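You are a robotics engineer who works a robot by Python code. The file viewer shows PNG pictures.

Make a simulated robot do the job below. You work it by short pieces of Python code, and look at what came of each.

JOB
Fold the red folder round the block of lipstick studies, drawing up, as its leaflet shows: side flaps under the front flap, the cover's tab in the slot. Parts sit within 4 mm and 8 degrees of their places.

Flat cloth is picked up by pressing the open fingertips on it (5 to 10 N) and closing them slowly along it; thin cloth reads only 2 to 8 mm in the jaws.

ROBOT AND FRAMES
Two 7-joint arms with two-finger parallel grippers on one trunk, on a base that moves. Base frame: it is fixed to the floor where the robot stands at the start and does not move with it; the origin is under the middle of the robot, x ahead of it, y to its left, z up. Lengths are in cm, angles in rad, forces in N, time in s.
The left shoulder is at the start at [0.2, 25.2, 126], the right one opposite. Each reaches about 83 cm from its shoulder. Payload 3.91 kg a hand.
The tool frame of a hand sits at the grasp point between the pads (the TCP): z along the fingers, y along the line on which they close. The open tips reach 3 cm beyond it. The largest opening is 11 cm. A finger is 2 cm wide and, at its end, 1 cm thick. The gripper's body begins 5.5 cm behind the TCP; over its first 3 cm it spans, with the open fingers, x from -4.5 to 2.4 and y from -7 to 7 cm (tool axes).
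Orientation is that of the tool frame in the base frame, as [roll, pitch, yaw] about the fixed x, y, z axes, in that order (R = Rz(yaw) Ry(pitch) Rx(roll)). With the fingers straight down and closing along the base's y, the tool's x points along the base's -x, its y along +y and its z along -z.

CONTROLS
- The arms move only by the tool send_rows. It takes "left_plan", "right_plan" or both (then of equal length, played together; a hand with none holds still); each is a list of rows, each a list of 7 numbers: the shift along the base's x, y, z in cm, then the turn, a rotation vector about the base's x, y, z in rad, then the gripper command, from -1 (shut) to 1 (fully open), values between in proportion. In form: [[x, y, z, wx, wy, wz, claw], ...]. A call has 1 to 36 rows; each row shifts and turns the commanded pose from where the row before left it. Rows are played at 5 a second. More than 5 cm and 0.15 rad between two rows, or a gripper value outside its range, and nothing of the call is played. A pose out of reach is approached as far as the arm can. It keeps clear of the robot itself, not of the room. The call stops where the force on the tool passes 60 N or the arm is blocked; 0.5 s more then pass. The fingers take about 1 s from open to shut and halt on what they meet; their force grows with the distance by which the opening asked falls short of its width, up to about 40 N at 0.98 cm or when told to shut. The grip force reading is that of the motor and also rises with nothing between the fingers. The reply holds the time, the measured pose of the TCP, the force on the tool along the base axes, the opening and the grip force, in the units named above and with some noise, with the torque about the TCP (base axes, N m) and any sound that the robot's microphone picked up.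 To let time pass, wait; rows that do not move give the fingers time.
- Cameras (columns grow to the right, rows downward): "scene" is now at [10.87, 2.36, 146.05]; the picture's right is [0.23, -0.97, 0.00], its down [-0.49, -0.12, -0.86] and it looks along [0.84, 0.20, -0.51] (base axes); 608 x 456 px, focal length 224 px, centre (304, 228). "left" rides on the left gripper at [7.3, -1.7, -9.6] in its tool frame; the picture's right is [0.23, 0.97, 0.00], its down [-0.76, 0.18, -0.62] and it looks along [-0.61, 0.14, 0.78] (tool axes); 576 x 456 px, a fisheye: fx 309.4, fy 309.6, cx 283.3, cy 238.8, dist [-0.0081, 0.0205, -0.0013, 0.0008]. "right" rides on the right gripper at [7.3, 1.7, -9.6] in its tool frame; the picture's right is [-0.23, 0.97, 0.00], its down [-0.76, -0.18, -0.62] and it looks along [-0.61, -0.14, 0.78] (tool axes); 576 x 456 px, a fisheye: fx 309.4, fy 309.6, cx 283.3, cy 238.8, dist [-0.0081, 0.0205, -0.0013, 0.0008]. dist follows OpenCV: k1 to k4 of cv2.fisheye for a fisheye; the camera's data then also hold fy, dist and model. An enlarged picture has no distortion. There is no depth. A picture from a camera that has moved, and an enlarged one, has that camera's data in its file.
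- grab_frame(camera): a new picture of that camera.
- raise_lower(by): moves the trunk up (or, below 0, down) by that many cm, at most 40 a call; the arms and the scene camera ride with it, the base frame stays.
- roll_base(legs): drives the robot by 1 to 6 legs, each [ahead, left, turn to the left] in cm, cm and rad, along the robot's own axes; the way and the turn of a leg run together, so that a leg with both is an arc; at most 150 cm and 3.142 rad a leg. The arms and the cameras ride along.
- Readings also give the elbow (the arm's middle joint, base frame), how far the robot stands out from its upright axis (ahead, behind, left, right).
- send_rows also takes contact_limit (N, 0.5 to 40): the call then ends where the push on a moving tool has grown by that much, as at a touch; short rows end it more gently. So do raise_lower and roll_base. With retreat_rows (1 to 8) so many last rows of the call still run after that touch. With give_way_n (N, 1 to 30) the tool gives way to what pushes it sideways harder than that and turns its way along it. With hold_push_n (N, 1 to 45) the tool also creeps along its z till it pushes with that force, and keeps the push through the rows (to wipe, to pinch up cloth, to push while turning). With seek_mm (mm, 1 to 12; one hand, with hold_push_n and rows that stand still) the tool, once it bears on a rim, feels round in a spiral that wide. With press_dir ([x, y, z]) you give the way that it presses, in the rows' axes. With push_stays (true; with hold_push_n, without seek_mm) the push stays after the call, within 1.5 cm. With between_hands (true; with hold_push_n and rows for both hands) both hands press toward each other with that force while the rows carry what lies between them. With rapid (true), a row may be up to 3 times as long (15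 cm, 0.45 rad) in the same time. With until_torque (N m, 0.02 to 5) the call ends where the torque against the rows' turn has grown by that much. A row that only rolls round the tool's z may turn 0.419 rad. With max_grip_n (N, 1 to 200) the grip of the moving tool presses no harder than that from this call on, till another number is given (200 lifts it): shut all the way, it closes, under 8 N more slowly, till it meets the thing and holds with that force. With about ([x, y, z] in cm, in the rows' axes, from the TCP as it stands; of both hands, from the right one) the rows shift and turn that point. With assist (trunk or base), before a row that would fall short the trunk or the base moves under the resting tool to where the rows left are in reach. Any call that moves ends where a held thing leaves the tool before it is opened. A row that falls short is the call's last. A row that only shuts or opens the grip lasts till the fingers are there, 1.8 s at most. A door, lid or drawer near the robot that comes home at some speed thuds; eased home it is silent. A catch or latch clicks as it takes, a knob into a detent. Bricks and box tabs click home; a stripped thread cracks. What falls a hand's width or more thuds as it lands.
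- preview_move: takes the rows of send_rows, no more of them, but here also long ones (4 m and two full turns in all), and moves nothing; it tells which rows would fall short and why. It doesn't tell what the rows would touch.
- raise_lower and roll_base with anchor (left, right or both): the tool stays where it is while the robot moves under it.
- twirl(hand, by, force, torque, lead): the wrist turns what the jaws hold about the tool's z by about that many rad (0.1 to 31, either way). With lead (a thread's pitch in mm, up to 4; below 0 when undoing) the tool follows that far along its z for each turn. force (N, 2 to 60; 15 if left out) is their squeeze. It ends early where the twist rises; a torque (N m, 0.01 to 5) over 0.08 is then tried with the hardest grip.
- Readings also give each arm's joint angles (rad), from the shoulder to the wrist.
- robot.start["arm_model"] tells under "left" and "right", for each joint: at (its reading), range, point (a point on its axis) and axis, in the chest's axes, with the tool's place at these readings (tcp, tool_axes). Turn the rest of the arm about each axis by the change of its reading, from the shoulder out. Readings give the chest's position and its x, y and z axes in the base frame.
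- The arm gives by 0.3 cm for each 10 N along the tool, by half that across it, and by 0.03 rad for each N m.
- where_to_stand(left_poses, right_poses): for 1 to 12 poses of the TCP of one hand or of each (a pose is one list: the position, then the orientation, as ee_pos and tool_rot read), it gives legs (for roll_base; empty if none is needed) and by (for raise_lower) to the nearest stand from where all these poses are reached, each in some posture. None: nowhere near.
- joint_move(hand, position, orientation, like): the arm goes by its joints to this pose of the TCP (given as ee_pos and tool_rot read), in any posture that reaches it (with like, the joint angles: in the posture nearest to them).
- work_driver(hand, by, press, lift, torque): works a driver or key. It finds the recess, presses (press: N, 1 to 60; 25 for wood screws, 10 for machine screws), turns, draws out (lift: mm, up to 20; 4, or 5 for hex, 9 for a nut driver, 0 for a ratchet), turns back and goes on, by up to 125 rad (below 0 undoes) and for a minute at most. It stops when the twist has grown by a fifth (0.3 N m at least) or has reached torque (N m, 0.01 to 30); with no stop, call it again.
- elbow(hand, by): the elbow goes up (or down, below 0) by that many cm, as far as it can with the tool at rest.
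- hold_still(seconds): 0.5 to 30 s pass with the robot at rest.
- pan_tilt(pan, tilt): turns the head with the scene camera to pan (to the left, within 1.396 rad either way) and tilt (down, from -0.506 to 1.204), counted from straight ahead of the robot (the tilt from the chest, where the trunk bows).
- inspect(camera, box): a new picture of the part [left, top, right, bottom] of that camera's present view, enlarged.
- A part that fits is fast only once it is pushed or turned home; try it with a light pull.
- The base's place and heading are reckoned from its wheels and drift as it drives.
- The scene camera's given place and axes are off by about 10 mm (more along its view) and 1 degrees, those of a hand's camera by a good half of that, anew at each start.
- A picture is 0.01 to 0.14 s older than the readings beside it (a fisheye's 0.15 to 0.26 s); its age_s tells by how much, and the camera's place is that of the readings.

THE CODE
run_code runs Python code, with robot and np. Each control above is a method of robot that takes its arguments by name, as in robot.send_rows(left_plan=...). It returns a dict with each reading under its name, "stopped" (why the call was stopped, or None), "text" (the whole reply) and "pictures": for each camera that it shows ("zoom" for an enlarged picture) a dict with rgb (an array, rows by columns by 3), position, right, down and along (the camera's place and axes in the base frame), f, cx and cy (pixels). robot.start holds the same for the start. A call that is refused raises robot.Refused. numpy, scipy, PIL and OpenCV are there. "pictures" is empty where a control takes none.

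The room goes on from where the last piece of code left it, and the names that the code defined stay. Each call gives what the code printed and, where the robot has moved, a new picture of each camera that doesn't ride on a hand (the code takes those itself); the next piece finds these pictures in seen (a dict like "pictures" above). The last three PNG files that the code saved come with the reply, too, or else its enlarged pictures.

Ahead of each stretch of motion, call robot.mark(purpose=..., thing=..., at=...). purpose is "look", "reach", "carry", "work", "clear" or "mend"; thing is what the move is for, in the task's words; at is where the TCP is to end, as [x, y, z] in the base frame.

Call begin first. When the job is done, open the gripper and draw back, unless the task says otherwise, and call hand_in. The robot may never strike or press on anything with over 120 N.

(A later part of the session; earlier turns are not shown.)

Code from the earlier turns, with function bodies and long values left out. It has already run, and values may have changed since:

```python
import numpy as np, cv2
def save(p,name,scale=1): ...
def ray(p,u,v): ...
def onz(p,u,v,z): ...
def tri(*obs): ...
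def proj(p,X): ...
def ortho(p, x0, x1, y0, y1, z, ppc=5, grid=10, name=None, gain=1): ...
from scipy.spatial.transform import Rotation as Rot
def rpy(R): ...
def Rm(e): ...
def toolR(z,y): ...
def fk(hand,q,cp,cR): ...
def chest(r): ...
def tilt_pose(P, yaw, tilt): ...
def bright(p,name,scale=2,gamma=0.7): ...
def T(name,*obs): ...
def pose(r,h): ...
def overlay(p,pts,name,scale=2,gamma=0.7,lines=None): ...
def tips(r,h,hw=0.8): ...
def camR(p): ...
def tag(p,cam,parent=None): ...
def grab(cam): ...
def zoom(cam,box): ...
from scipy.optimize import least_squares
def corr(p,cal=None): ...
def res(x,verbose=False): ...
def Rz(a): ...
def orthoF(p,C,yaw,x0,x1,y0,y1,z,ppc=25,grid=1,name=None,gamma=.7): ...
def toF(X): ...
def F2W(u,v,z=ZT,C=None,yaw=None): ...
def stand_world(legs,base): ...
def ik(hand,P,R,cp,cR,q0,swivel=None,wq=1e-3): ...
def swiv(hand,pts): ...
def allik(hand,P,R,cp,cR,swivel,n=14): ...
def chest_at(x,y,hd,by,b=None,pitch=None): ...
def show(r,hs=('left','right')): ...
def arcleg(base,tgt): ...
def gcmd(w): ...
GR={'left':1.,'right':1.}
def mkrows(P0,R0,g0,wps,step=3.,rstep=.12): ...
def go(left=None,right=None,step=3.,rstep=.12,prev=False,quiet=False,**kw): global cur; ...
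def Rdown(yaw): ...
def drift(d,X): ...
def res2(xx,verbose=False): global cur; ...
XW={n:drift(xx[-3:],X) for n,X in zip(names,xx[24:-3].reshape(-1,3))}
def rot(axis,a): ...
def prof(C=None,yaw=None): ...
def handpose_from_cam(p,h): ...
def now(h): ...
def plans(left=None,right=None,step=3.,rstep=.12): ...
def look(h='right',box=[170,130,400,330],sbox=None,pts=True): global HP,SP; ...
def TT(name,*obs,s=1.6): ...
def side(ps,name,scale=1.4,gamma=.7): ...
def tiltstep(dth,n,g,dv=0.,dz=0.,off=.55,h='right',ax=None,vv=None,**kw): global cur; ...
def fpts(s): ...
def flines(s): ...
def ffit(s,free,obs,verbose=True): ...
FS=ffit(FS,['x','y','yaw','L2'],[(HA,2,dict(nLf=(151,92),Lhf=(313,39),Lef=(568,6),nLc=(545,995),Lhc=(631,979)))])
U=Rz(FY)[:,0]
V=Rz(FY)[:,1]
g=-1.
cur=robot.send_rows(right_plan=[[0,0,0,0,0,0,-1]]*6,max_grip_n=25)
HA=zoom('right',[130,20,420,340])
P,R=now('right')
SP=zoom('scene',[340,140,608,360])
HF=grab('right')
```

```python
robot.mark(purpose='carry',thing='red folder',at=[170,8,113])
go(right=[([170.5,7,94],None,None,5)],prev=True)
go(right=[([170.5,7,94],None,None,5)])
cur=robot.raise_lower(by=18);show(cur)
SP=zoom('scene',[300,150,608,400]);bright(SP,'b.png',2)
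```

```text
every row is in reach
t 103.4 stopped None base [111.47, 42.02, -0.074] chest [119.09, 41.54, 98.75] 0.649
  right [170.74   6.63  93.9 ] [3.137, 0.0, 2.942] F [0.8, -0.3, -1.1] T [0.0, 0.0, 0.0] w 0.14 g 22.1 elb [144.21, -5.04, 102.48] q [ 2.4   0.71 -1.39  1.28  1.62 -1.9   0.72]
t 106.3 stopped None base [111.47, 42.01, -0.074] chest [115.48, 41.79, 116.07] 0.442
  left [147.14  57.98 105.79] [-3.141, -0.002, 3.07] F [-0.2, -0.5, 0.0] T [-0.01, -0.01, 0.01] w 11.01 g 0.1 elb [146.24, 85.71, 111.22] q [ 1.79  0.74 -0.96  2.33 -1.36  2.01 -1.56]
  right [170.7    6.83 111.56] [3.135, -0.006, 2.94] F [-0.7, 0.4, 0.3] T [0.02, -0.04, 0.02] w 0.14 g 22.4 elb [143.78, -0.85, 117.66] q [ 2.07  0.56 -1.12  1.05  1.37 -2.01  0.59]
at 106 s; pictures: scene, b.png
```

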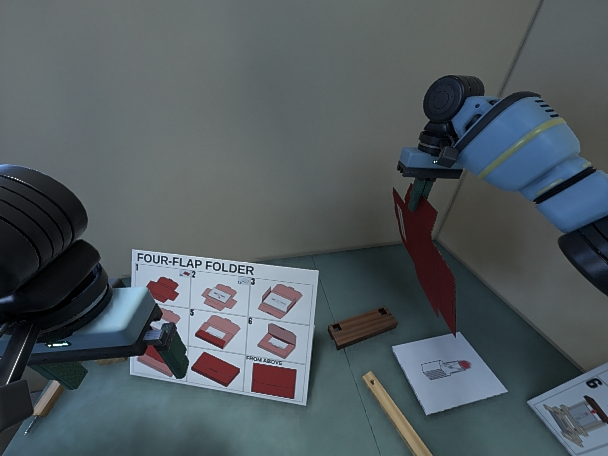

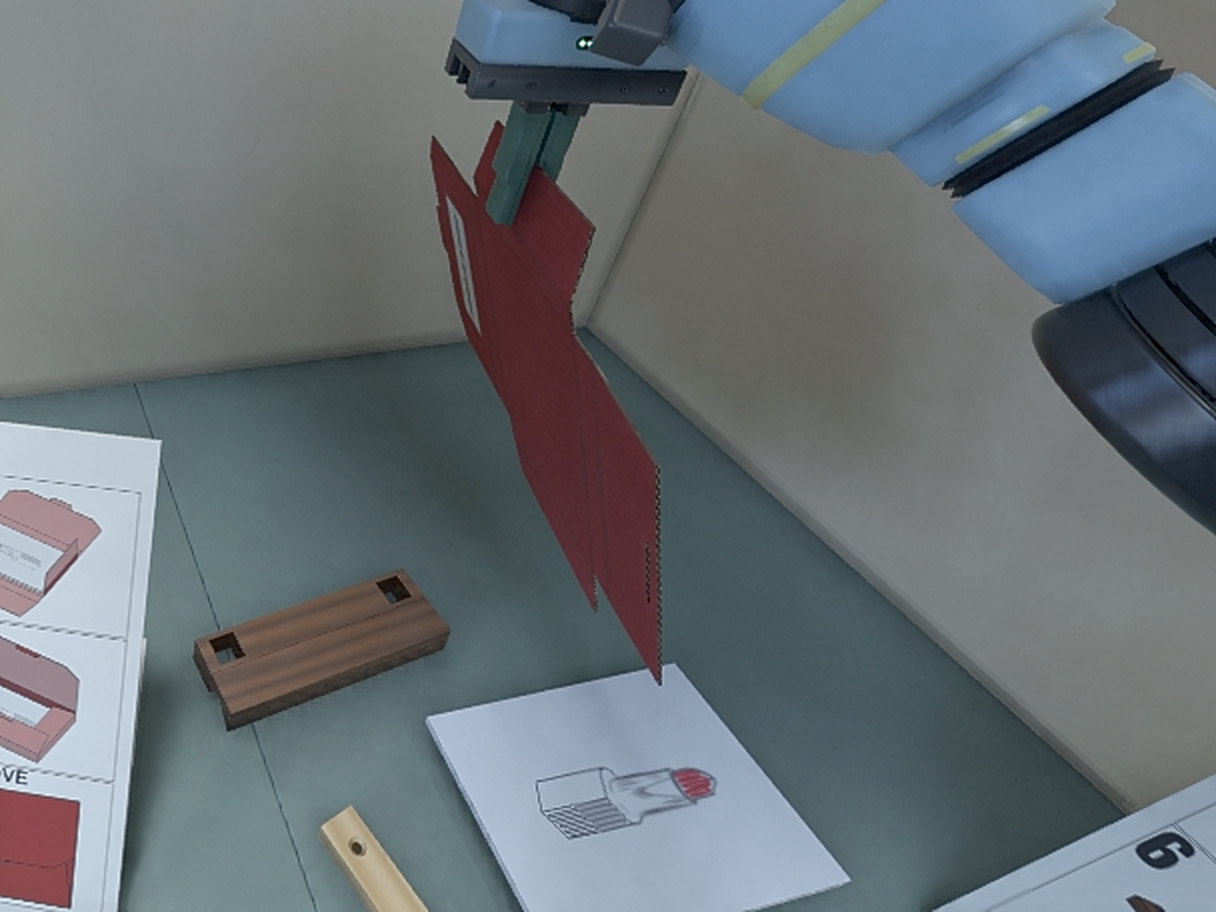

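```python
s=dict(FS);s.update(x=169,y=2,z=96,rx=1.15,ry=0,L1=0,L2=.4)
s=ffit(s,['x','y','z','yaw','rx','ry','L1','L2'],[(SP,2,dict(Lef=(594,228),Lhf=(571,308),nLf=(577,337),FeL=(656,464),FeR=(661,686),Ref=(596,610),Rec=(523,469),Lec=(501,121),CsL=(433,136)))])
o=fpts(s);print({k:o[k] for k in ('Ref','Rec','FeR','Lhf','Lhc')});print(now('right')[0])
```

```text
{'x': 168.55, 'y': 1.96, 'z': 95.92, 'yaw': -11.4, 'rx': 67.5, 'ry': -0.2, 'L1': -1.4, 'L2': 24.8} res [ 1.  1. -0. -1. -2. -2.  1.  3.  0. -3. -1.  1.  1.  2. -2. -0.  1. -0.]
{'Ref': array([160.53,  -3.28,  79.65]), 'Rec': array([173.95,  -6.02,  79.69]), 'FeR': array([151.74,   1.5 ,  86.66]), 'Lhf': array([162.06,   8.47, 107.99]), 'Lhc': array([177.01,   5.41, 108.03])}
[170.7    6.98 111.67]
at 106 s; pictures: none, as the robot has not moved
```

```python
robot.mark(purpose='carry',thing='red folder',at=[116,10,111.6])
wp=[([149.5,24,111.6],Rdown(-0.51),None,10)]
go(right=wp,prev=True);go(right=wp)
leg=arcleg(cur['robot x, y, heading'],[111,51,-1.1]);print(leg)
cur=robot.roll_base(legs=[leg]);show(cur)
```

```text
every row is in reach
t 108.9 stopped None base [111.47, 42.01, -0.074] chest [115.56, 41.82, 115.86] 0.445
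  right [149.57  23.9  111.6 ] [3.141, 0.001, 2.636] F [0.3, 0.3, -0.1] T [0.03, -0.03, -0.02] w 0.14 g 23.2 elb [139.42, -4.93, 125.01] q [ 2.37  0.71 -1.48  2.06  1.96 -1.72  1.83]
[-5.61357777719194, 7.551709287248042, -1.026]
t 111.9 stopped None base [110.57, 51.12, -1.048] chest [112.68, 47.34, 115.97] 0.445
  left [143.7   30.3  105.97] [-3.14, -0.002, 2.093] F [0.0, 0.4, -0.2] T [0.01, 0.0, 0.01] w 11.01 g 0.0 elb [166.28, 46.29, 111.18] q [ 1.81  0.74 -0.96  2.33 -1.35  2.01 -1.55]
  right [116.84   9.06 111.69] [-3.141, -0.002, 1.658] F [0.2, -0.1, 0.4] T [-0.02, 0.01, 0.02] w 0.14 g 22.7 elb [87.46, 1.4, 124.63] q [ 2.37  0.71 -1.48  2.06  1.97 -1.72  1.82]
at 112 s; pictures: scene
```

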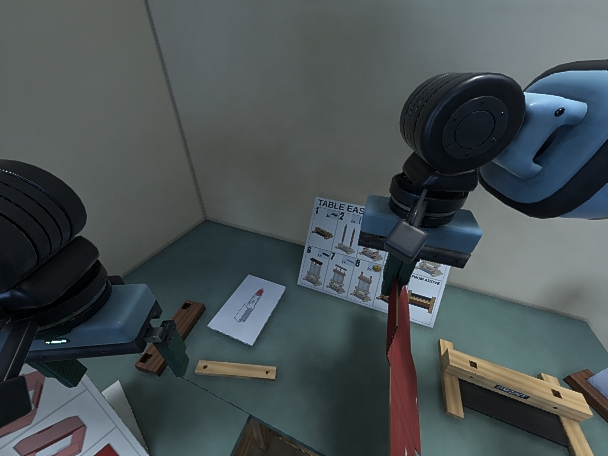

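```python
SA=zoom('scene',[180,260,340,440]);bright(SA,'a.png');SB=zoom('scene',[370,290,600,456]);bright(SB,'b.png')
HF=grab('right');bright(HF,'c.png',1.5)
```

```text
at 112 s; pictures: a.png, b.png, c.png
```

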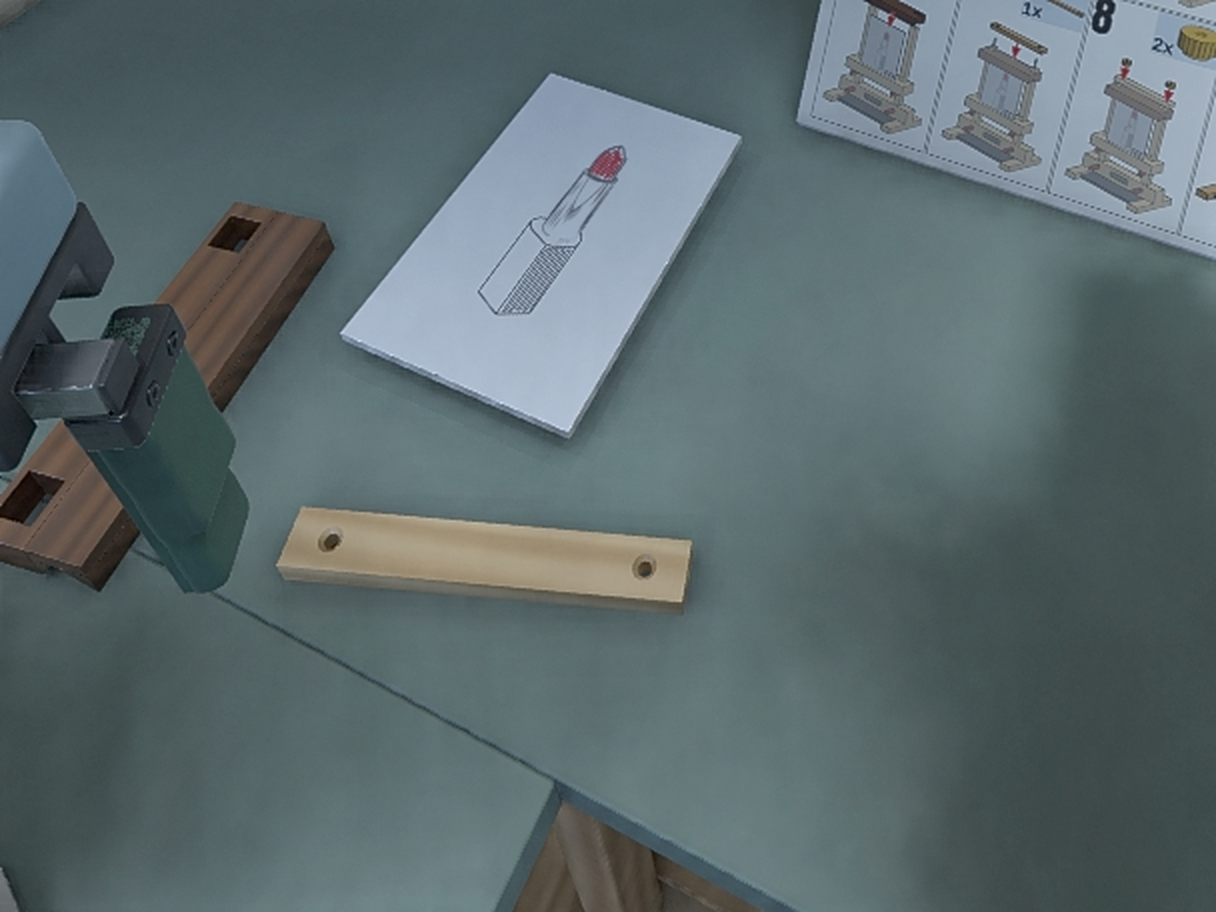

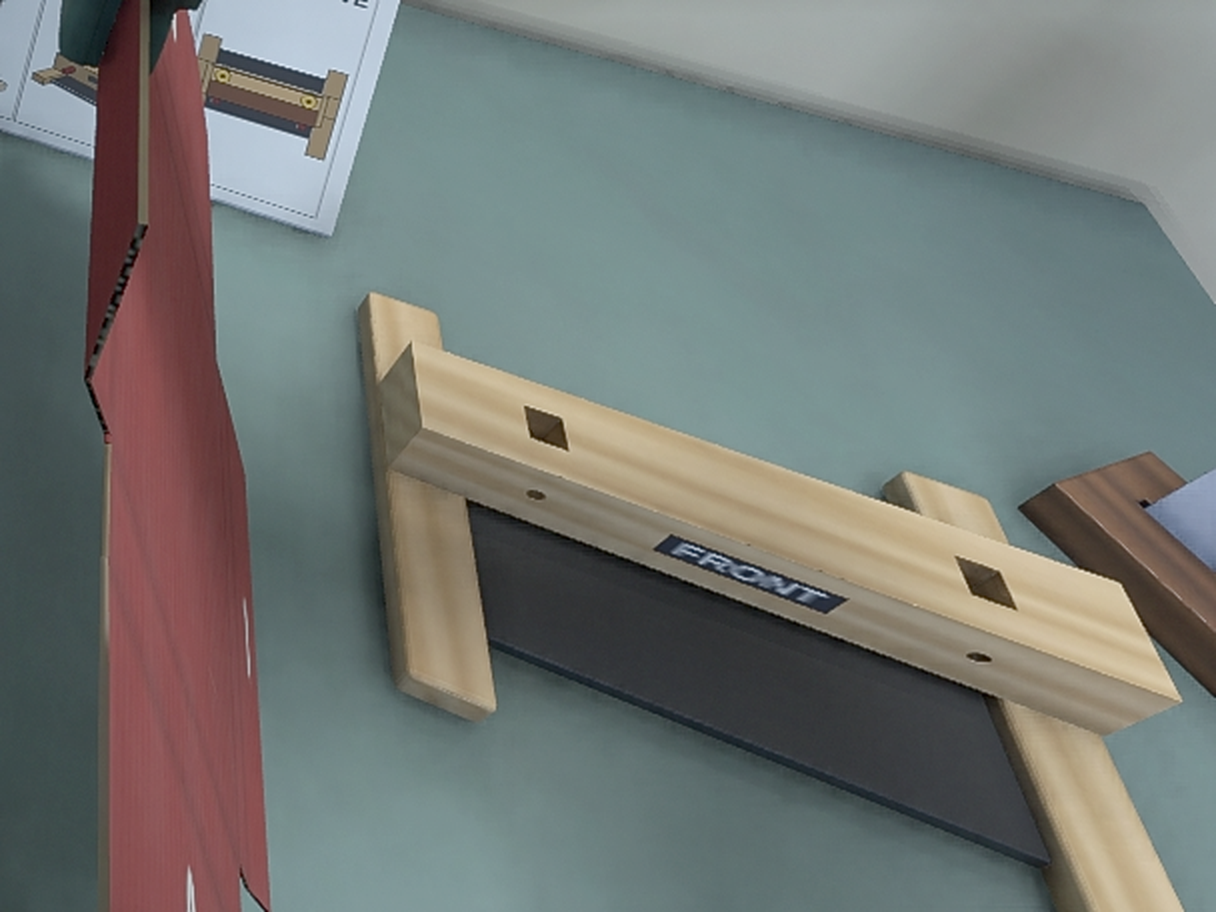

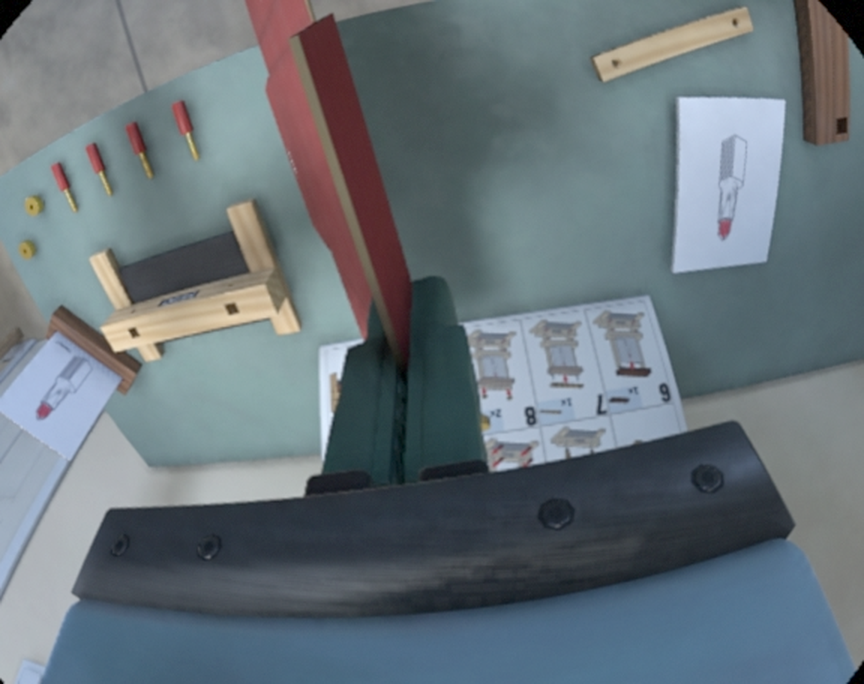

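```python
def register(obs,apply=True):
    global XW
    cs=[corr(o[0]) for o in obs]
    def mv(d,X): return Rz(d[2])@(X-[140,0,0])+[140+d[0],d[1],d[3]]
    def f(d): return np.concatenate([proj(c,mv(d,XW[k]))*sc-uv for c,(p,sc,dd) in zip(cs,obs) for k,uv in dd.items()])
    so=least_squares(f,np.zeros(4));print('drift',so.x*[1,1,57.3,1],np.round(so.fun))
    if apply: XW={k:mv(so.x,X) for k,X in XW.items()}
oS=(SA,2,dict(b_fr=(551,73),b_nr=(742,135),b_fl=(341,333),b_nl=(568,432),s_fr=(302,507),s_fl=(277,565),s_nr=(692,541),s_nl=(683,603),corner=(556,781),w_nr=(325,222),ease=(797,121)))
oH=(HF,1.5,dict(b_fr=(767,261),b_nr=(673,272),b_fl=(786,99),b_nl=(679,98),s_nr=(604,81),s_nl=(595,58)))
register([oH],False);register([oS])
for k in ('corner','s_nr','s_nl','ease','b_nl','b_nr','b_fl','b_fr'): print(k,XW[k])
print('easel foot',onz(corr(SB),397/2,685/2,75.3),onz(corr(SB),370/2,293/2,75.3),'leaflet',onz(corr(SB),332/2,235/2,74),'edge',onz(corr(SA),800/2,910/2,73.7))
print(tri((corr(SB),403/2,678/2),(corr(HF),252/1.5,201/1.5)),onz(corr(HF),185/1.5,101/1.5,74.5))
```

```text
drift [ 1.    0.29  0.76 -0.35] [-0. -0.  1.  0. -1.  1.  1. -1. -0.  0. -1. -0.]
drift [0.81 0.24 0.64 0.15] [ 0. -1. -0.  0. -1. -1. -0. -0.  1. -0.  1.  1.  1. -0. -0. -1. -1.  1. -0.  0.  0.  1.]
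corner [136.21  22.44  73.74]
s_nr [135.28  12.44  75.26]
s_nl [134.41  14.86  75.25]
ease [142.26 -13.65  74.1 ]
b_nl [143.22  11.01  76.34]
b_nr [144.18  -9.42  76.34]
b_fl [157.41  11.67  76.34]
b_fr [158.38  -8.76  76.34]
easel foot [98.63  5.55 75.3 ] [ 98.85 -11.91  75.3 ] leaflet [100.12 -15.65  74.  ] edge [125.17  21.79  73.7 ]
(array([98.38,  5.21, 75.35]), [0.03, 0.03]) [93.79 17.7  74.5 ]
at 112 s; pictures: none, as the robot has not moved
```

```python
FY=-1.524;FC=np.array([118.3,12.3,73.8]);U=Rz(FY)[:,0];V=Rz(FY)[:,1]
wp=[]
for i,th in enumerate(np.radians([67.5,67.5,62,55,47,39,31,23,15,8,3])):
    dv=-1.0*min(1,th/1.1)
    wp.append((F2W(1.3,-17.6+dv+30.7*np.cos(th),73.8+3.6+30.7*np.sin(th)+(2.5 if i==0 else 0)),Rdown(FY),None,4 if i==0 else 2))
robot.mark(purpose='carry',thing='red folder',at=list(wp[-1][0]))
go(right=wp,prev=True);go(right=wp)
SA=zoom('scene',[250,270,480,456]);bright(SA,'a.png');HF=grab('right');bright(HF,'c.png',1.5)
```

```text
every row is in reach
t 117.0 stopped None base [110.57, 51.13, -1.048] chest [112.65, 47.36, 115.98] 0.445
  right [130.96  11.43  79.  ] [3.141, -0.001, 1.618] F [-0.5, 0.7, 0.8] T [0.02, 0.06, 0.0] w 0.14 g 22.6 elb [103.28, 2.62, 108.1] q [ 1.82  0.25 -1.85  1.64  1.35 -1.26  1.93]
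at 117 s; pictures: scene, a.png, c.png
```

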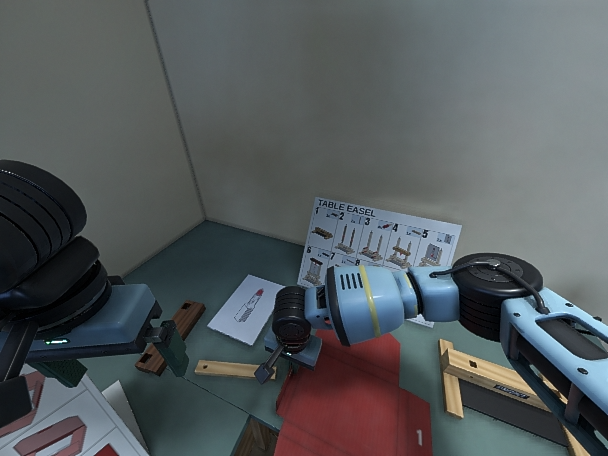

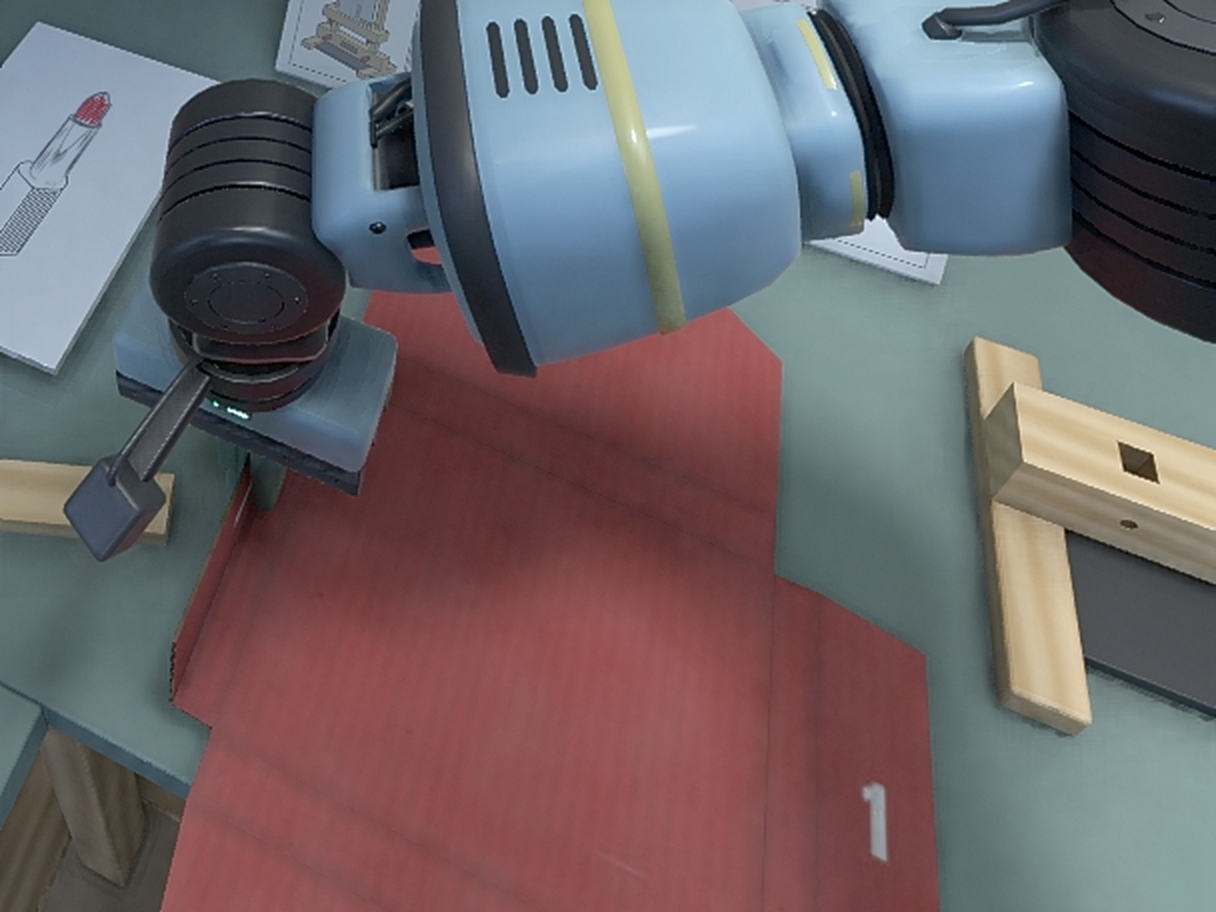

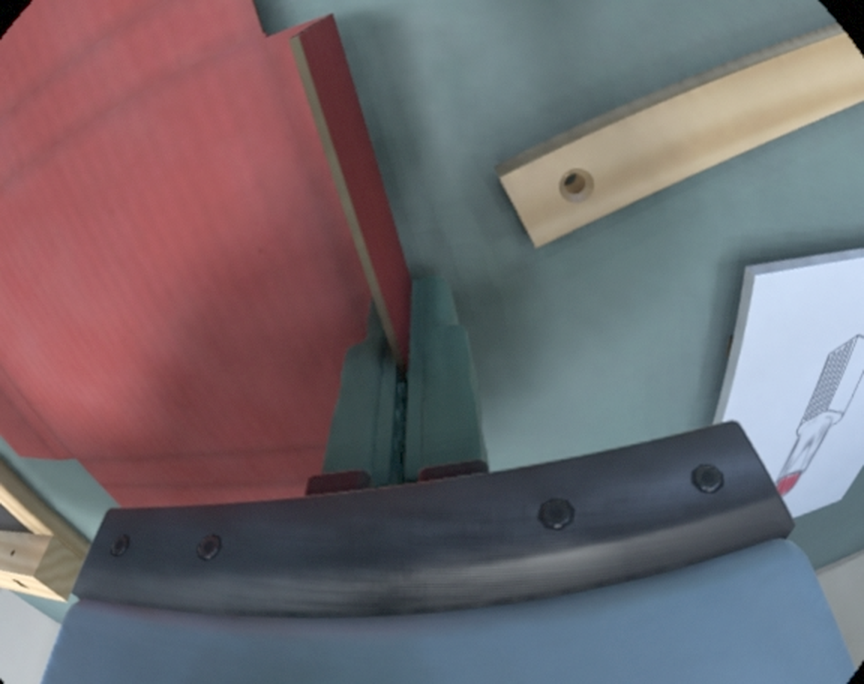

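```python
P,R=now('right')
robot.mark(purpose='carry',thing='red folder',at=list(P+[0,0,-1.6]))
go(right=[(P+[0,0,-1.0],None,None,2),(P+[0,0,-2.2],None,None,8)],contact_limit=3)
P,R=now('right');print(P)
H=P+R@np.array([0,0,3.6])
robot.mark(purpose='work',thing='red folder, left side flap',at=list(P))
rows=[[0,0,0]+list(U*0.09)+[-1] for i in range(6)]
cur=robot.send_rows(right_plan=rows,about=list(H-P));show(cur,['right'])
HA=zoom('right',[130,0,420,340]);bright(HA,'a.png',1.5)
```

```text
t 119.5 stopped stopped in row 10 (right hand): the force on the tool changed by as much as was asked; the commanded pose now lies on the row's line, as far along as the tool got base [110.57, 51.13, -1.048] chest [112.65, 47.37, 115.98] 0.445
  right [131.14  11.38  77.37] [3.14, -0.003, 1.618] F [0.5, -0.6, 1.3] T [0.1, 0.03, 0.0] w 0.14 g 23.2 elb [103.19, 3.14, 107.1] q [ 1.79  0.24 -1.86  1.61  1.33 -1.24  1.91]
[131.23  11.51  77.36]
t 121.2 stopped None base [110.57, 51.13, -1.048] chest [112.69, 47.38, 115.77] 0.446
  right [129.38  11.32  77.4 ] [2.595, 0.0, 1.617] F [0.4, -0.8, 10.1] T [0.1, 0.06, -0.1] w 0.08 g 23.6 elb [91.89, 1.89, 103.52] q [ 1.65  0.57 -1.82  1.92  0.84 -0.78  2.08]
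at 121 s; pictures: scene, a.png
```

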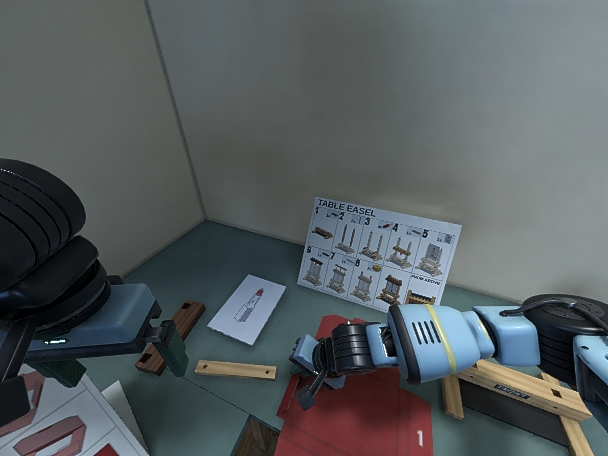

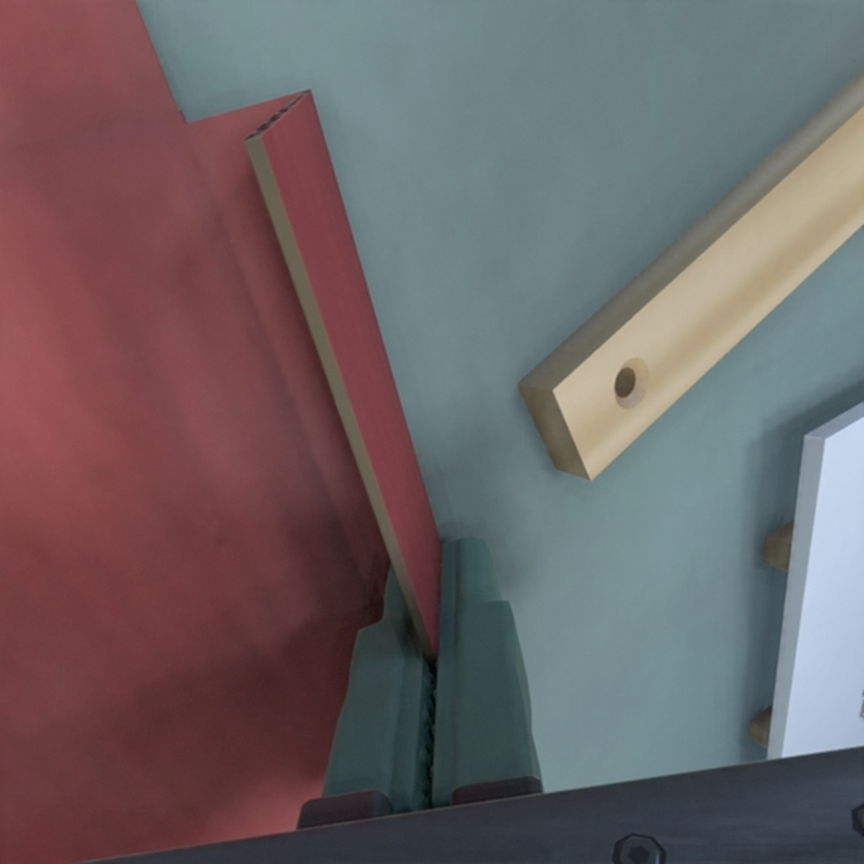

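```python
FS.update(x=118.3,y=12.3,z=73.85,yaw=FY,L1=.1,L2=1.9)
s=ffit(FS,['x','y','L1','L2'],[(HA,1.5,dict(nLf=(188,123),Lhf=(304,94),Lef=(247,139)))])
P,R=now('right');H=P+R@np.array([0,0,3.6])
robot.mark(purpose='clear',thing='red folder',at=[131.5,11.4,85])
rows=[[0,0,0]+list(-U*0.108)+[-1] for i in range(5)]
cur=robot.send_rows(right_plan=rows,about=list(H-P),max_grip_n=200);show(cur,['right'])
P,R=now('right')
go(right=[(P+[0,0,.3],None,gcmd(1.5),1),(P+[0,0,1.6]+0.3*V,None,gcmd(3),2),(P+[0,0,3]+0.8*V,None,gcmd(6),2),(P+[0,0,7]+1.0*V,None,gcmd(8),2)])
cur=robot.pan_tilt(pan=-0.1,tilt=1.0)
HA=zoom('right',[130,0,420,340]);bright(HA,'a.png',2)
```

```text
{'x': 118.17, 'y': 12.26, 'L1': 3.9, 'L2': 117.9} res [-3. -4.  2. -1.  1.  3.]
t 122.6 stopped None base [110.57, 51.13, -1.048] chest [112.87, 47.48, 115.93] 0.445
  right [131.11  11.46  77.32] [3.14, -0.001, 1.617] F [0.3, -0.4, 2.5] T [0.15, 0.05, 0.01] w 0.1 g 40.1 elb [103.49, 3.08, 106.92] q [ 1.79  0.24 -1.86  1.61  1.33 -1.24  1.92]
t 124.4 stopped None base [110.57, 51.13, -1.048] chest [112.74, 47.44, 115.92] 0.444
  right [132.18  11.42  84.37] [3.138, -0.001, 1.616] F [0.7, 0.1, 0.2] T [0.01, 0.01, -0.01] w 8.03 g 0.1 elb [103.44, 2.69, 110.67] q [ 1.9   0.24 -1.78  1.67  1.43 -1.34  1.93]
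at 126 s; pictures: scene, a.png
```

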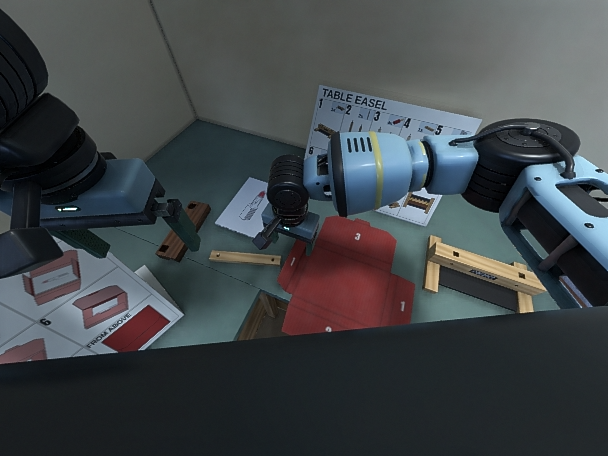

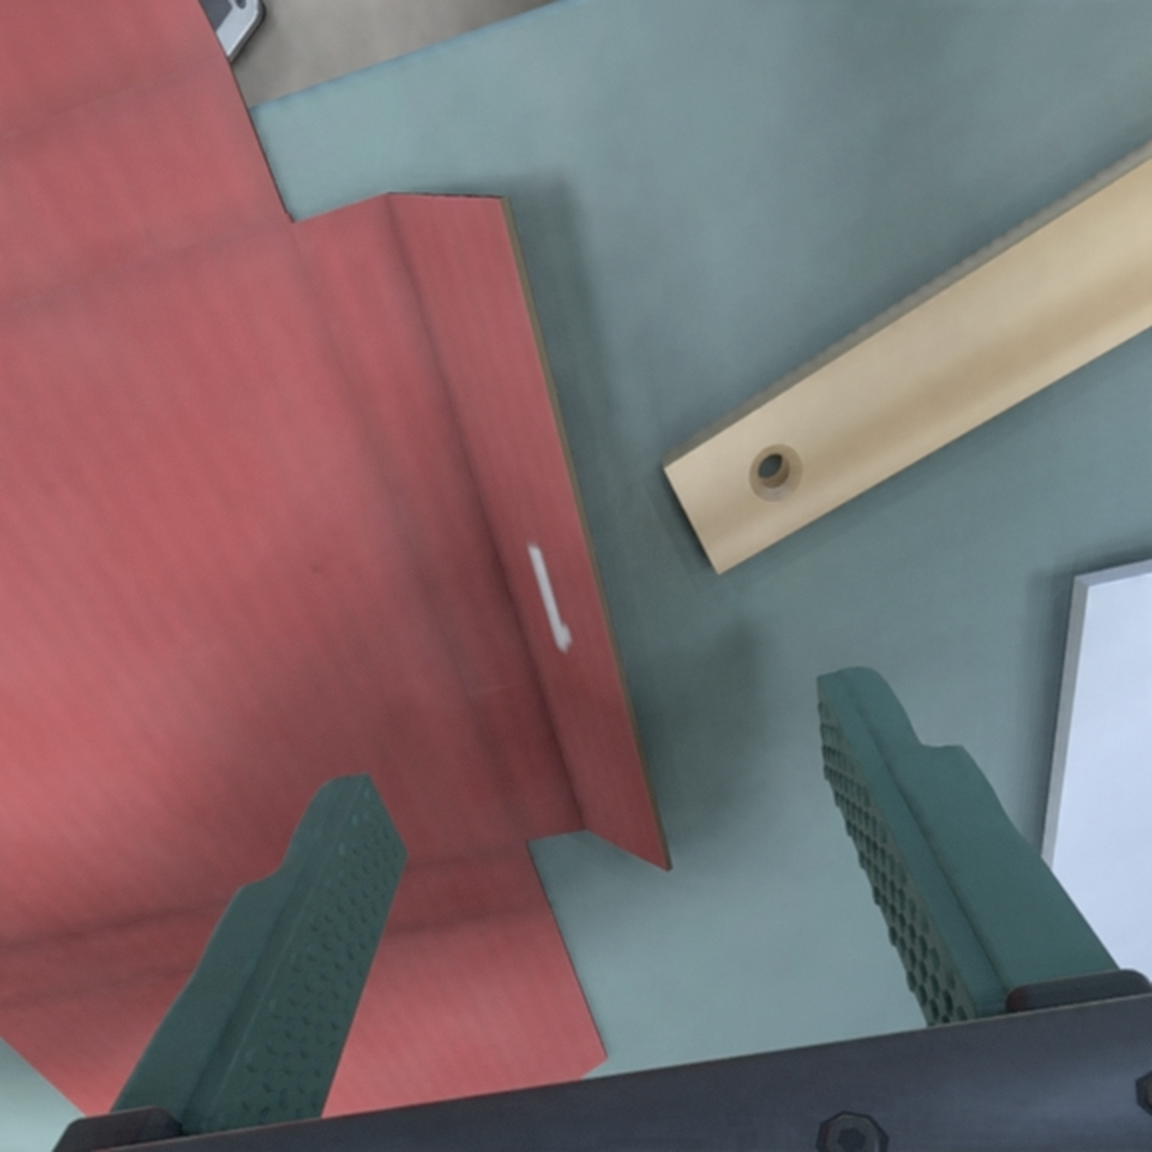

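```python
FS=ffit(FS,['x','y','z','yaw','L1','L2'],[(HA,2,dict(nLf=(294,222),Lhf=(388,193),Lef=(500,197),nLc=(527,842),Lhc=(585,829),Lec=(665,869),CsL=(607,1056)))])
SA=zoom('scene',[270,205,430,340]);bright(SA,'a.png')
```

```text
{'x': 117.23, 'y': 12.1, 'z': 73.95, 'yaw': -87.5, 'L1': -0.4, 'L2': 58.0} res [-3. -1.  1. -0.  0.  2. -1. -1.  3. -2.  2.  2. -2. -1.]
at 126 s; pictures: a.png
```

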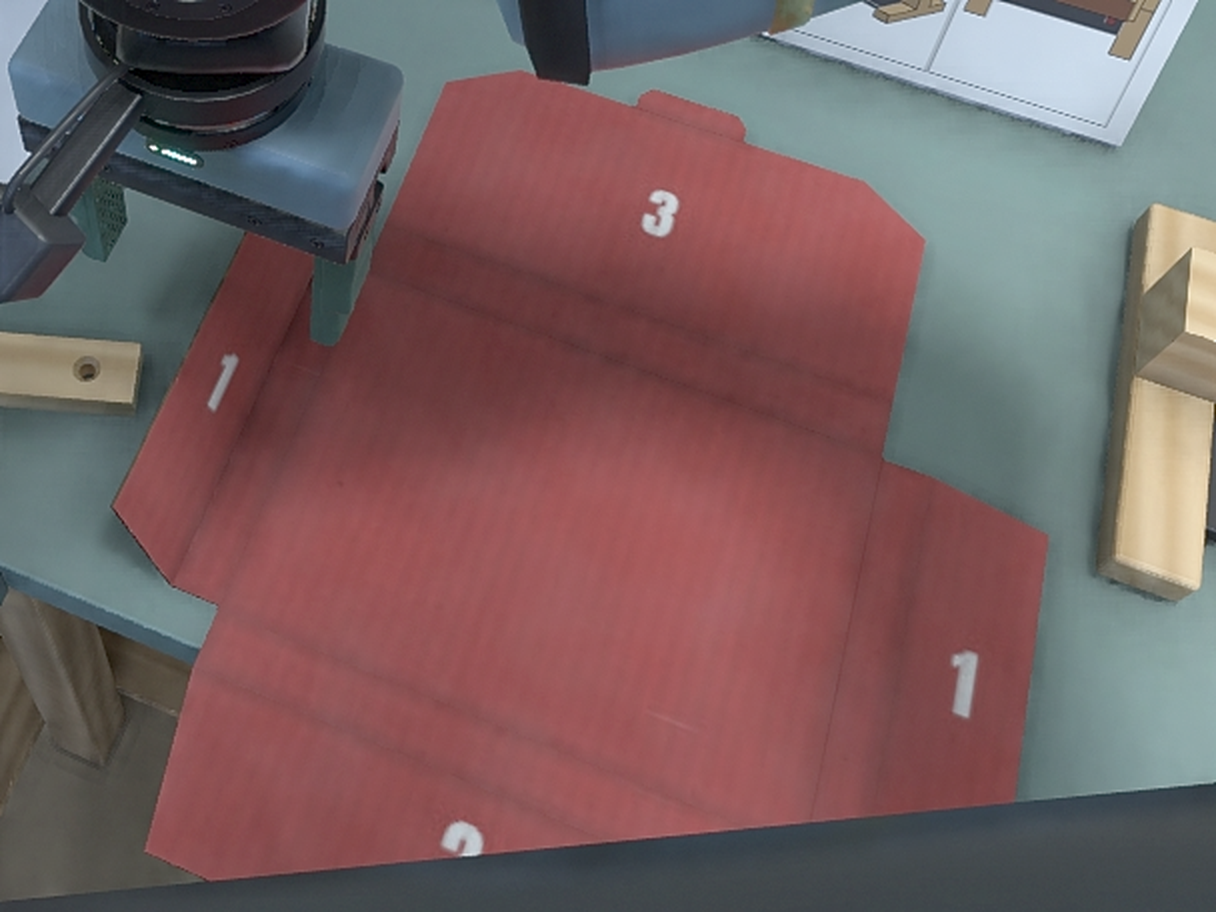

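```python
oS=(SA,2,dict(nLf=(218,603),Lhf=(174,584),Lef=(113,507),FeL=(147,850),CsL=(444,82),CeL=(520,71),CeR=(866,181),CsR=(925,240),nRc=(884,459),Rhc=(936,479),Rec=(1048,536),TrR=(745,142),TrL=(636,105)))
s=ffit(FS,['x','y','z','yaw','L2','R1','R2'],[oS])
s=ffit(FS,['x','y','z','yaw','L2','R1'],[oS])
overlay(corr(SA),[],'a.png',lines=flines(s));
SB=zoom('scene',[375,265,425,325]);bright(SB,'b.png',1.5)
```

```text
{'x': 117.23, 'y': 12.08, 'z': 74.02, 'yaw': -87.3, 'L2': 57.8, 'R1': -5.0, 'R2': 5.4} res [ 1.  0. -3. -2.  0. -2.  1.  2.  1.  1. -1. -1.  1.  2.  2.  1.  2. -2. -1. -2.  0.  0. -2.  1. -1.  3.]
{'x': 117.23, 'y': 12.08, 'z': 74.01, 'yaw': -87.3, 'L2': 57.8, 'R1': -1.5} res [ 1.  0. -3. -2.  0. -2.  1.  1.  1.  1. -1. -1.  1.  2.  2.  1.  2. -2. -0. -3. -0.  1. -2.  1. -1.  3.]
at 126 s; pictures: a.png, b.png
```

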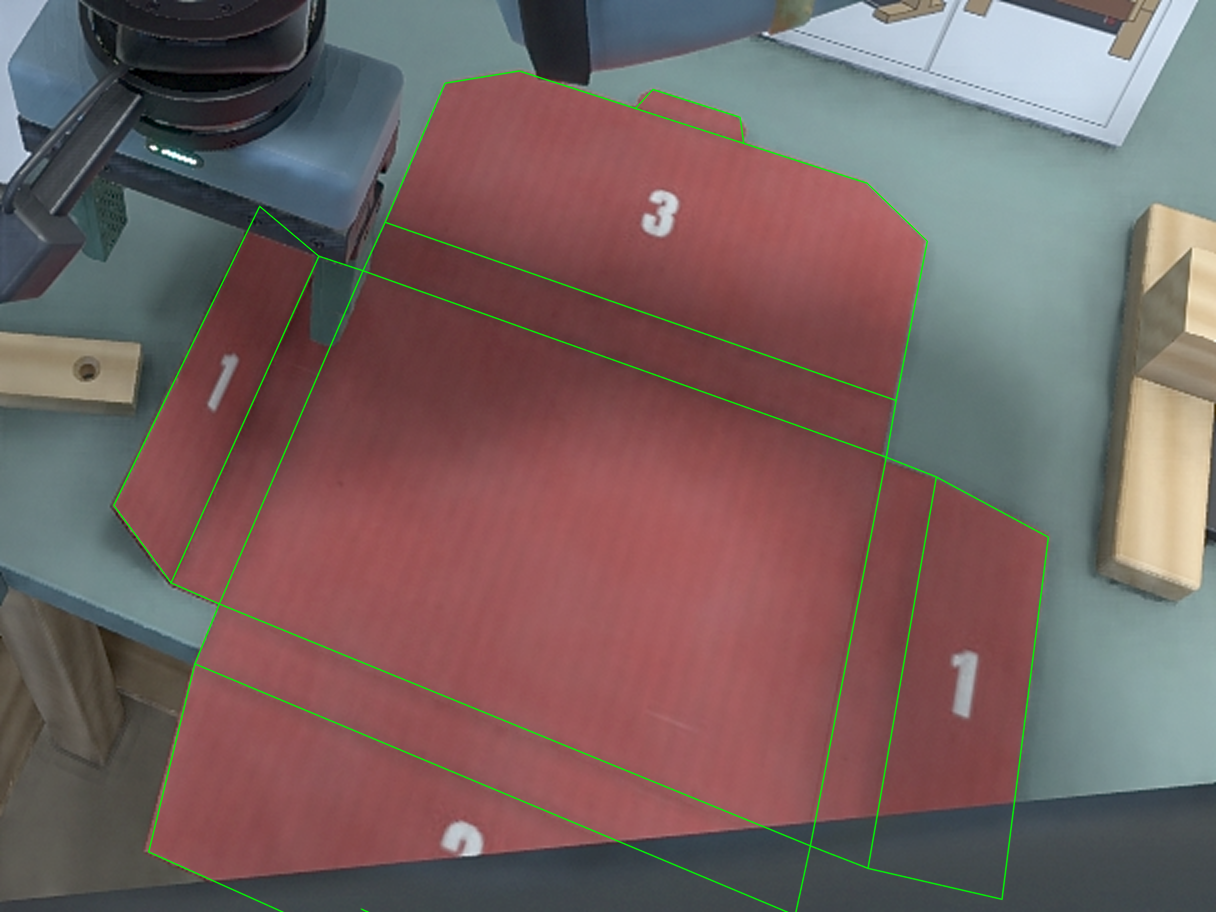

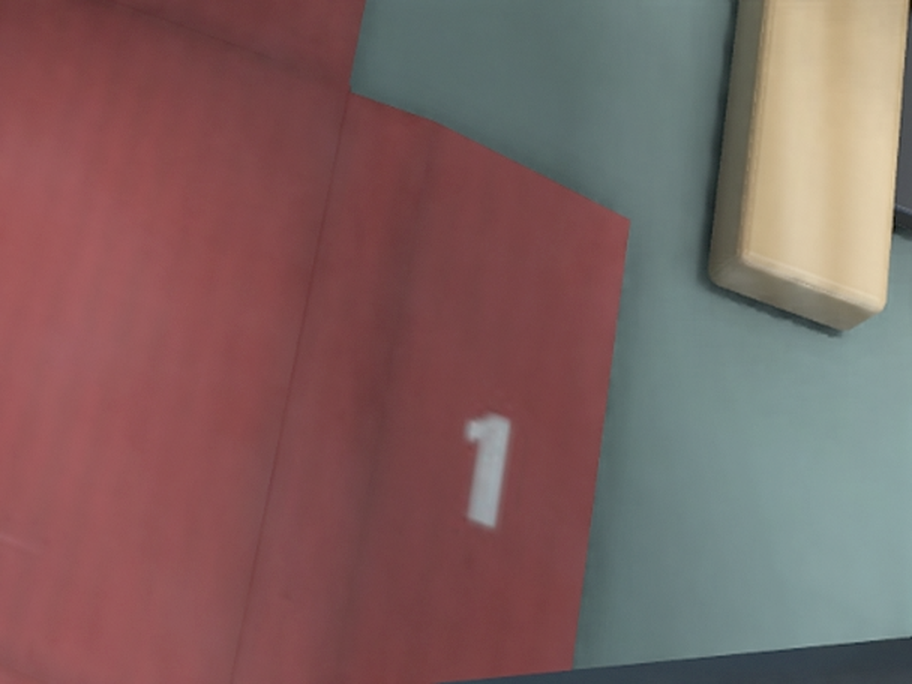

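```python
FS=dict(s);FS.update(R1=0,z=73.95);FC=np.array([FS['x'],FS['y'],FS['z']]);FY=FS['yaw'];U=Rz(FY)[:,0];V=Rz(FY)[:,1]
BC=np.mean([XW[k] for k in ('b_nl','b_nr','b_fl','b_fr')],0);d=XW['b_fl']-XW['b_nl']+XW['b_fr']-XW['b_nr'];BY=np.arctan2(d[1],d[0]);BX=Rz(BY)[:,0];print(BC,BY)
def chest_by(x,y,hd,by):
    b=np.interp(by,[-28,-10,0],[7.5,4.3,-1.7]);z=np.interp(by,[-28,-10,0],[99,116,126.3]);p=np.interp(by,[-28,-10,0],[.645,.443,.119])
    return np.array([x+b*np.cos(hd),y+b*np.sin(hd),z]),Rz(hd)@Rot.from_euler('y',p).as_matrix()
A0=XW['leafl'];e1=XW['leafl2']-XW['leafl'];e2=np.array([164.0,31.3,100.2])-A0
LP=np.array([A0+a*e1+b*e2 for a in np.linspace(0,1,30) for b in np.linspace(0,1,20)])
def clear(pts):
    Q=np.concatenate([np.linspace(pts[1],pts[3],12),np.linspace(pts[3],pts[5],12)])
    return np.sqrt(((Q[:,None]-LP[None])**2).sum(-1)).min()
ql=np.array(cur['left_joint angles']);qr=np.array(cur['right_joint angles'])
pts=fk('left',ql,*chest(cur))[2];print('now',swiv('left',pts),clear(pts),swiv('right',fk('right',qr,*chest(cur))[2]))
PLb=BC+8.1*BX+[0,0,2.2];PRb=BC-8.1*BX+[0,0,2.2]
for base,by in (([110.57,51.13,-1.048],-16),([110.57,51.13,-1.048],-21),([112,47,-1.1],-10),([112,47,-1.1],-16),([112,45,-1.1],-10)):
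    c=chest_by(*base,by)
    for sw in (0,.5,1.):
        q,e,pts=ik('left',PLb,Rdown(BY),*c,np.array([1.5,.5,-1.5,1,-1.5,1.4,-1.6]),swivel=sw);print(base,by,sw,q,round(e,2),pts[3],round(clear(pts),1))
    q,e,pts=ik('right',PRb,Rdown(BY),*c,qr,swivel=0);print('   R',q,round(e,2),pts[3])
```

```text
[150.8    1.13  76.34] 0.0469293210271925
now -0.36696861984529505 11.295428719521205 0.08817176266072303
[110.57, 51.13, -1.048] -16 0 [ 1.9   0.23 -1.6   0.76 -1.65  1.39 -1.51] 0.0 [156.27  31.74 103.19] 8.1
[110.57, 51.13, -1.048] -16 0.5 [ 2.07  0.18 -2.1   0.76 -1.17  1.21 -1.54] 0.0 [155.56  30.56 107.44] 10.9
[110.57, 51.13, -1.048] -16 1.0 [ 2.19  0.07 -2.55  0.76 -0.7   1.06 -1.66] 0.0 [153.26  28.98 110.44] 14.5
   R [ 1.9  -0.07 -1.66  0.86  1.49 -1.39 -0.15] 0.0 [113.     6.91 103.18]
[110.57, 51.13, -1.048] -21 0 [ 2.03  0.3  -1.59  0.91 -1.62  1.47 -1.43] 0.0 [158.66  32.2  100.88] 5.0
[110.57, 51.13, -1.048] -21 0.5 [ 2.24  0.24 -2.1   0.91 -1.17  1.24 -1.47] 0.0 [157.61  31.08 106.28] 8.7
[110.57, 51.13, -1.048] -21 1.0 [ 2.38  0.11 -2.55  0.91 -0.7   1.08 -1.61] 0.0 [154.55  29.35 110.13] 13.4
   R [ 2.03 -0.02 -1.63  0.99  1.51 -1.47 -0.08] 0.0 [112.3    4.86 100.87]
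[112, 47, -1.1] -10 0 [ 1.72  0.43 -1.59  1.04 -1.73  1.31 -1.36] 0.0 [160.79  31.16 105.92] 6.6
[112, 47, -1.1] -10 0.5 [ 1.96  0.36 -2.13  1.04 -1.29  1.06 -1.38] 0.0 [160.04  28.77 111.98] 12.3
[112, 47, -1.1] -10 1.0 [ 2.11  0.22 -2.55  1.04 -0.86  0.86 -1.5 ] 0.0 [157.19  26.2  115.98] 17.0
   R [ 1.74 -0.15 -1.73  0.84  1.44 -1.31 -0.12] 0.0 [113.48   5.96 105.95]
[112, 47, -1.1] -16 0 [ 1.88  0.51 -1.59  1.21 -1.7   1.4  -1.28] 0.0 [163.3   31.54 103.14] 3.0
[112, 47, -1.1] -16 0.5 [ 2.17  0.43 -2.14  1.21 -1.28  1.11 -1.3 ] 0.0 [162.14  29.34 110.48] 10.4
[112, 47, -1.1] -16 1.0 [ 2.34  0.27 -2.55  1.21 -0.87  0.9  -1.44] 0.0 [158.7   26.79 115.24] 15.8
   R [ 1.9  -0.08 -1.68  1.03  1.47 -1.4  -0.02] 0.0 [112.44   2.95 103.17]
[112, 45, -1.1] -10 0 [ 1.71  0.5  -1.59  1.16 -1.75  1.31 -1.31] 0.0 [162.38  31.02 105.89] 5.9
[112, 45, -1.1] -10 0.5 [ 1.99  0.42 -2.14  1.16 -1.34  1.03 -1.31] 0.0 [161.59  28.24 112.74] 12.7
[112, 45, -1.1] -10 1.0 [ 2.15  0.27 -2.55  1.16 -0.93  0.82 -1.44] 0.0 [158.57  25.35 117.13] 17.7
   R [ 1.74 -0.14 -1.74  0.92  1.43 -1.31 -0.05] 0.0 [113.16   3.69 105.94]
at 126 s; pictures: none, as the robot has not moved
```

```python
def lstat():
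    pts=fk('left',np.array(cur['left_joint angles']),*chest(cur))[2];print('   left swivel %.2f clear %.1f'%(swiv('left',pts),clear(pts)),' right swivel %.2f'%swiv('right',fk('right',np.array(cur['right_joint angles']),*chest(cur))[2]))
robot.mark(purpose='reach',thing='block of lipstick studies',at=list(PLb))
cur=robot.elbow(hand='left',by=22);show(cur,['left']);lstat()
L=[([156,14,97],Rdown(BY-0.25),gcmd(7),8)];R_=[([137,4,86],Rdown(BY-0.5),gcmd(7),8)]
go(L,R_,prev=True)
L2=[(PLb+0.8*BX+[0,0,8],Rdown(BY),None,5)];R2_=[(PRb-0.8*BX+[0,0,8],Rdown(BY),None,5)]
go(L+L2,R_+R2_,prev=True)
```

```text
t 127.9 stopped None base [110.57, 51.13, -1.048] chest [112.72, 47.44, 115.88] 0.444
  left [143.58  30.27 105.95] [3.142, -0.002, 2.093] F [0.1, 0.1, 0.1] T [-0.02, -0.02, 0.02] w 11.01 g 0.0 elb [163.22, 52.92, 133.0] q [ 2.85  0.77 -2.12  2.33 -1.08  1.26 -1.82]
   left swivel 0.47 clear 31.3  right swivel 0.10
every row is in reach
every row is in reach
at 128 s; pictures: scene
```

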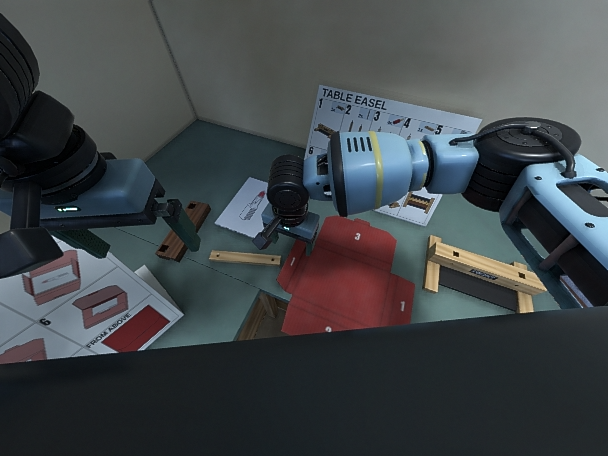

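```python
go(L,R_);lstat()
```

```text
t 130.6 stopped None base [110.57, 51.13, -1.048] chest [112.8, 47.37, 115.8] 0.447
  left [155.92  13.93  97.06] [3.14, 0.005, 2.937] F [0.8, -0.2, -0.1] T [0.04, -0.01, 0.01] w 7.03 g 0.1 elb [163.38, 42.61, 124.62] q [ 2.41  0.59 -2.12  1.6  -1.24  1.25 -1.42]
  right [136.87   4.24  85.88] [3.139, -0.002, 2.688] F [0.3, -0.7, -1.5] T [0.0, 0.01, 0.02] w 7.02 g 0.0 elb [106.66, 3.43, 111.32] q [ 1.93  0.14 -1.75  1.3   1.54 -1.36  0.57]
   left swivel 0.46 clear 20.8  right swivel 0.11
at 131 s; pictures: scene
```

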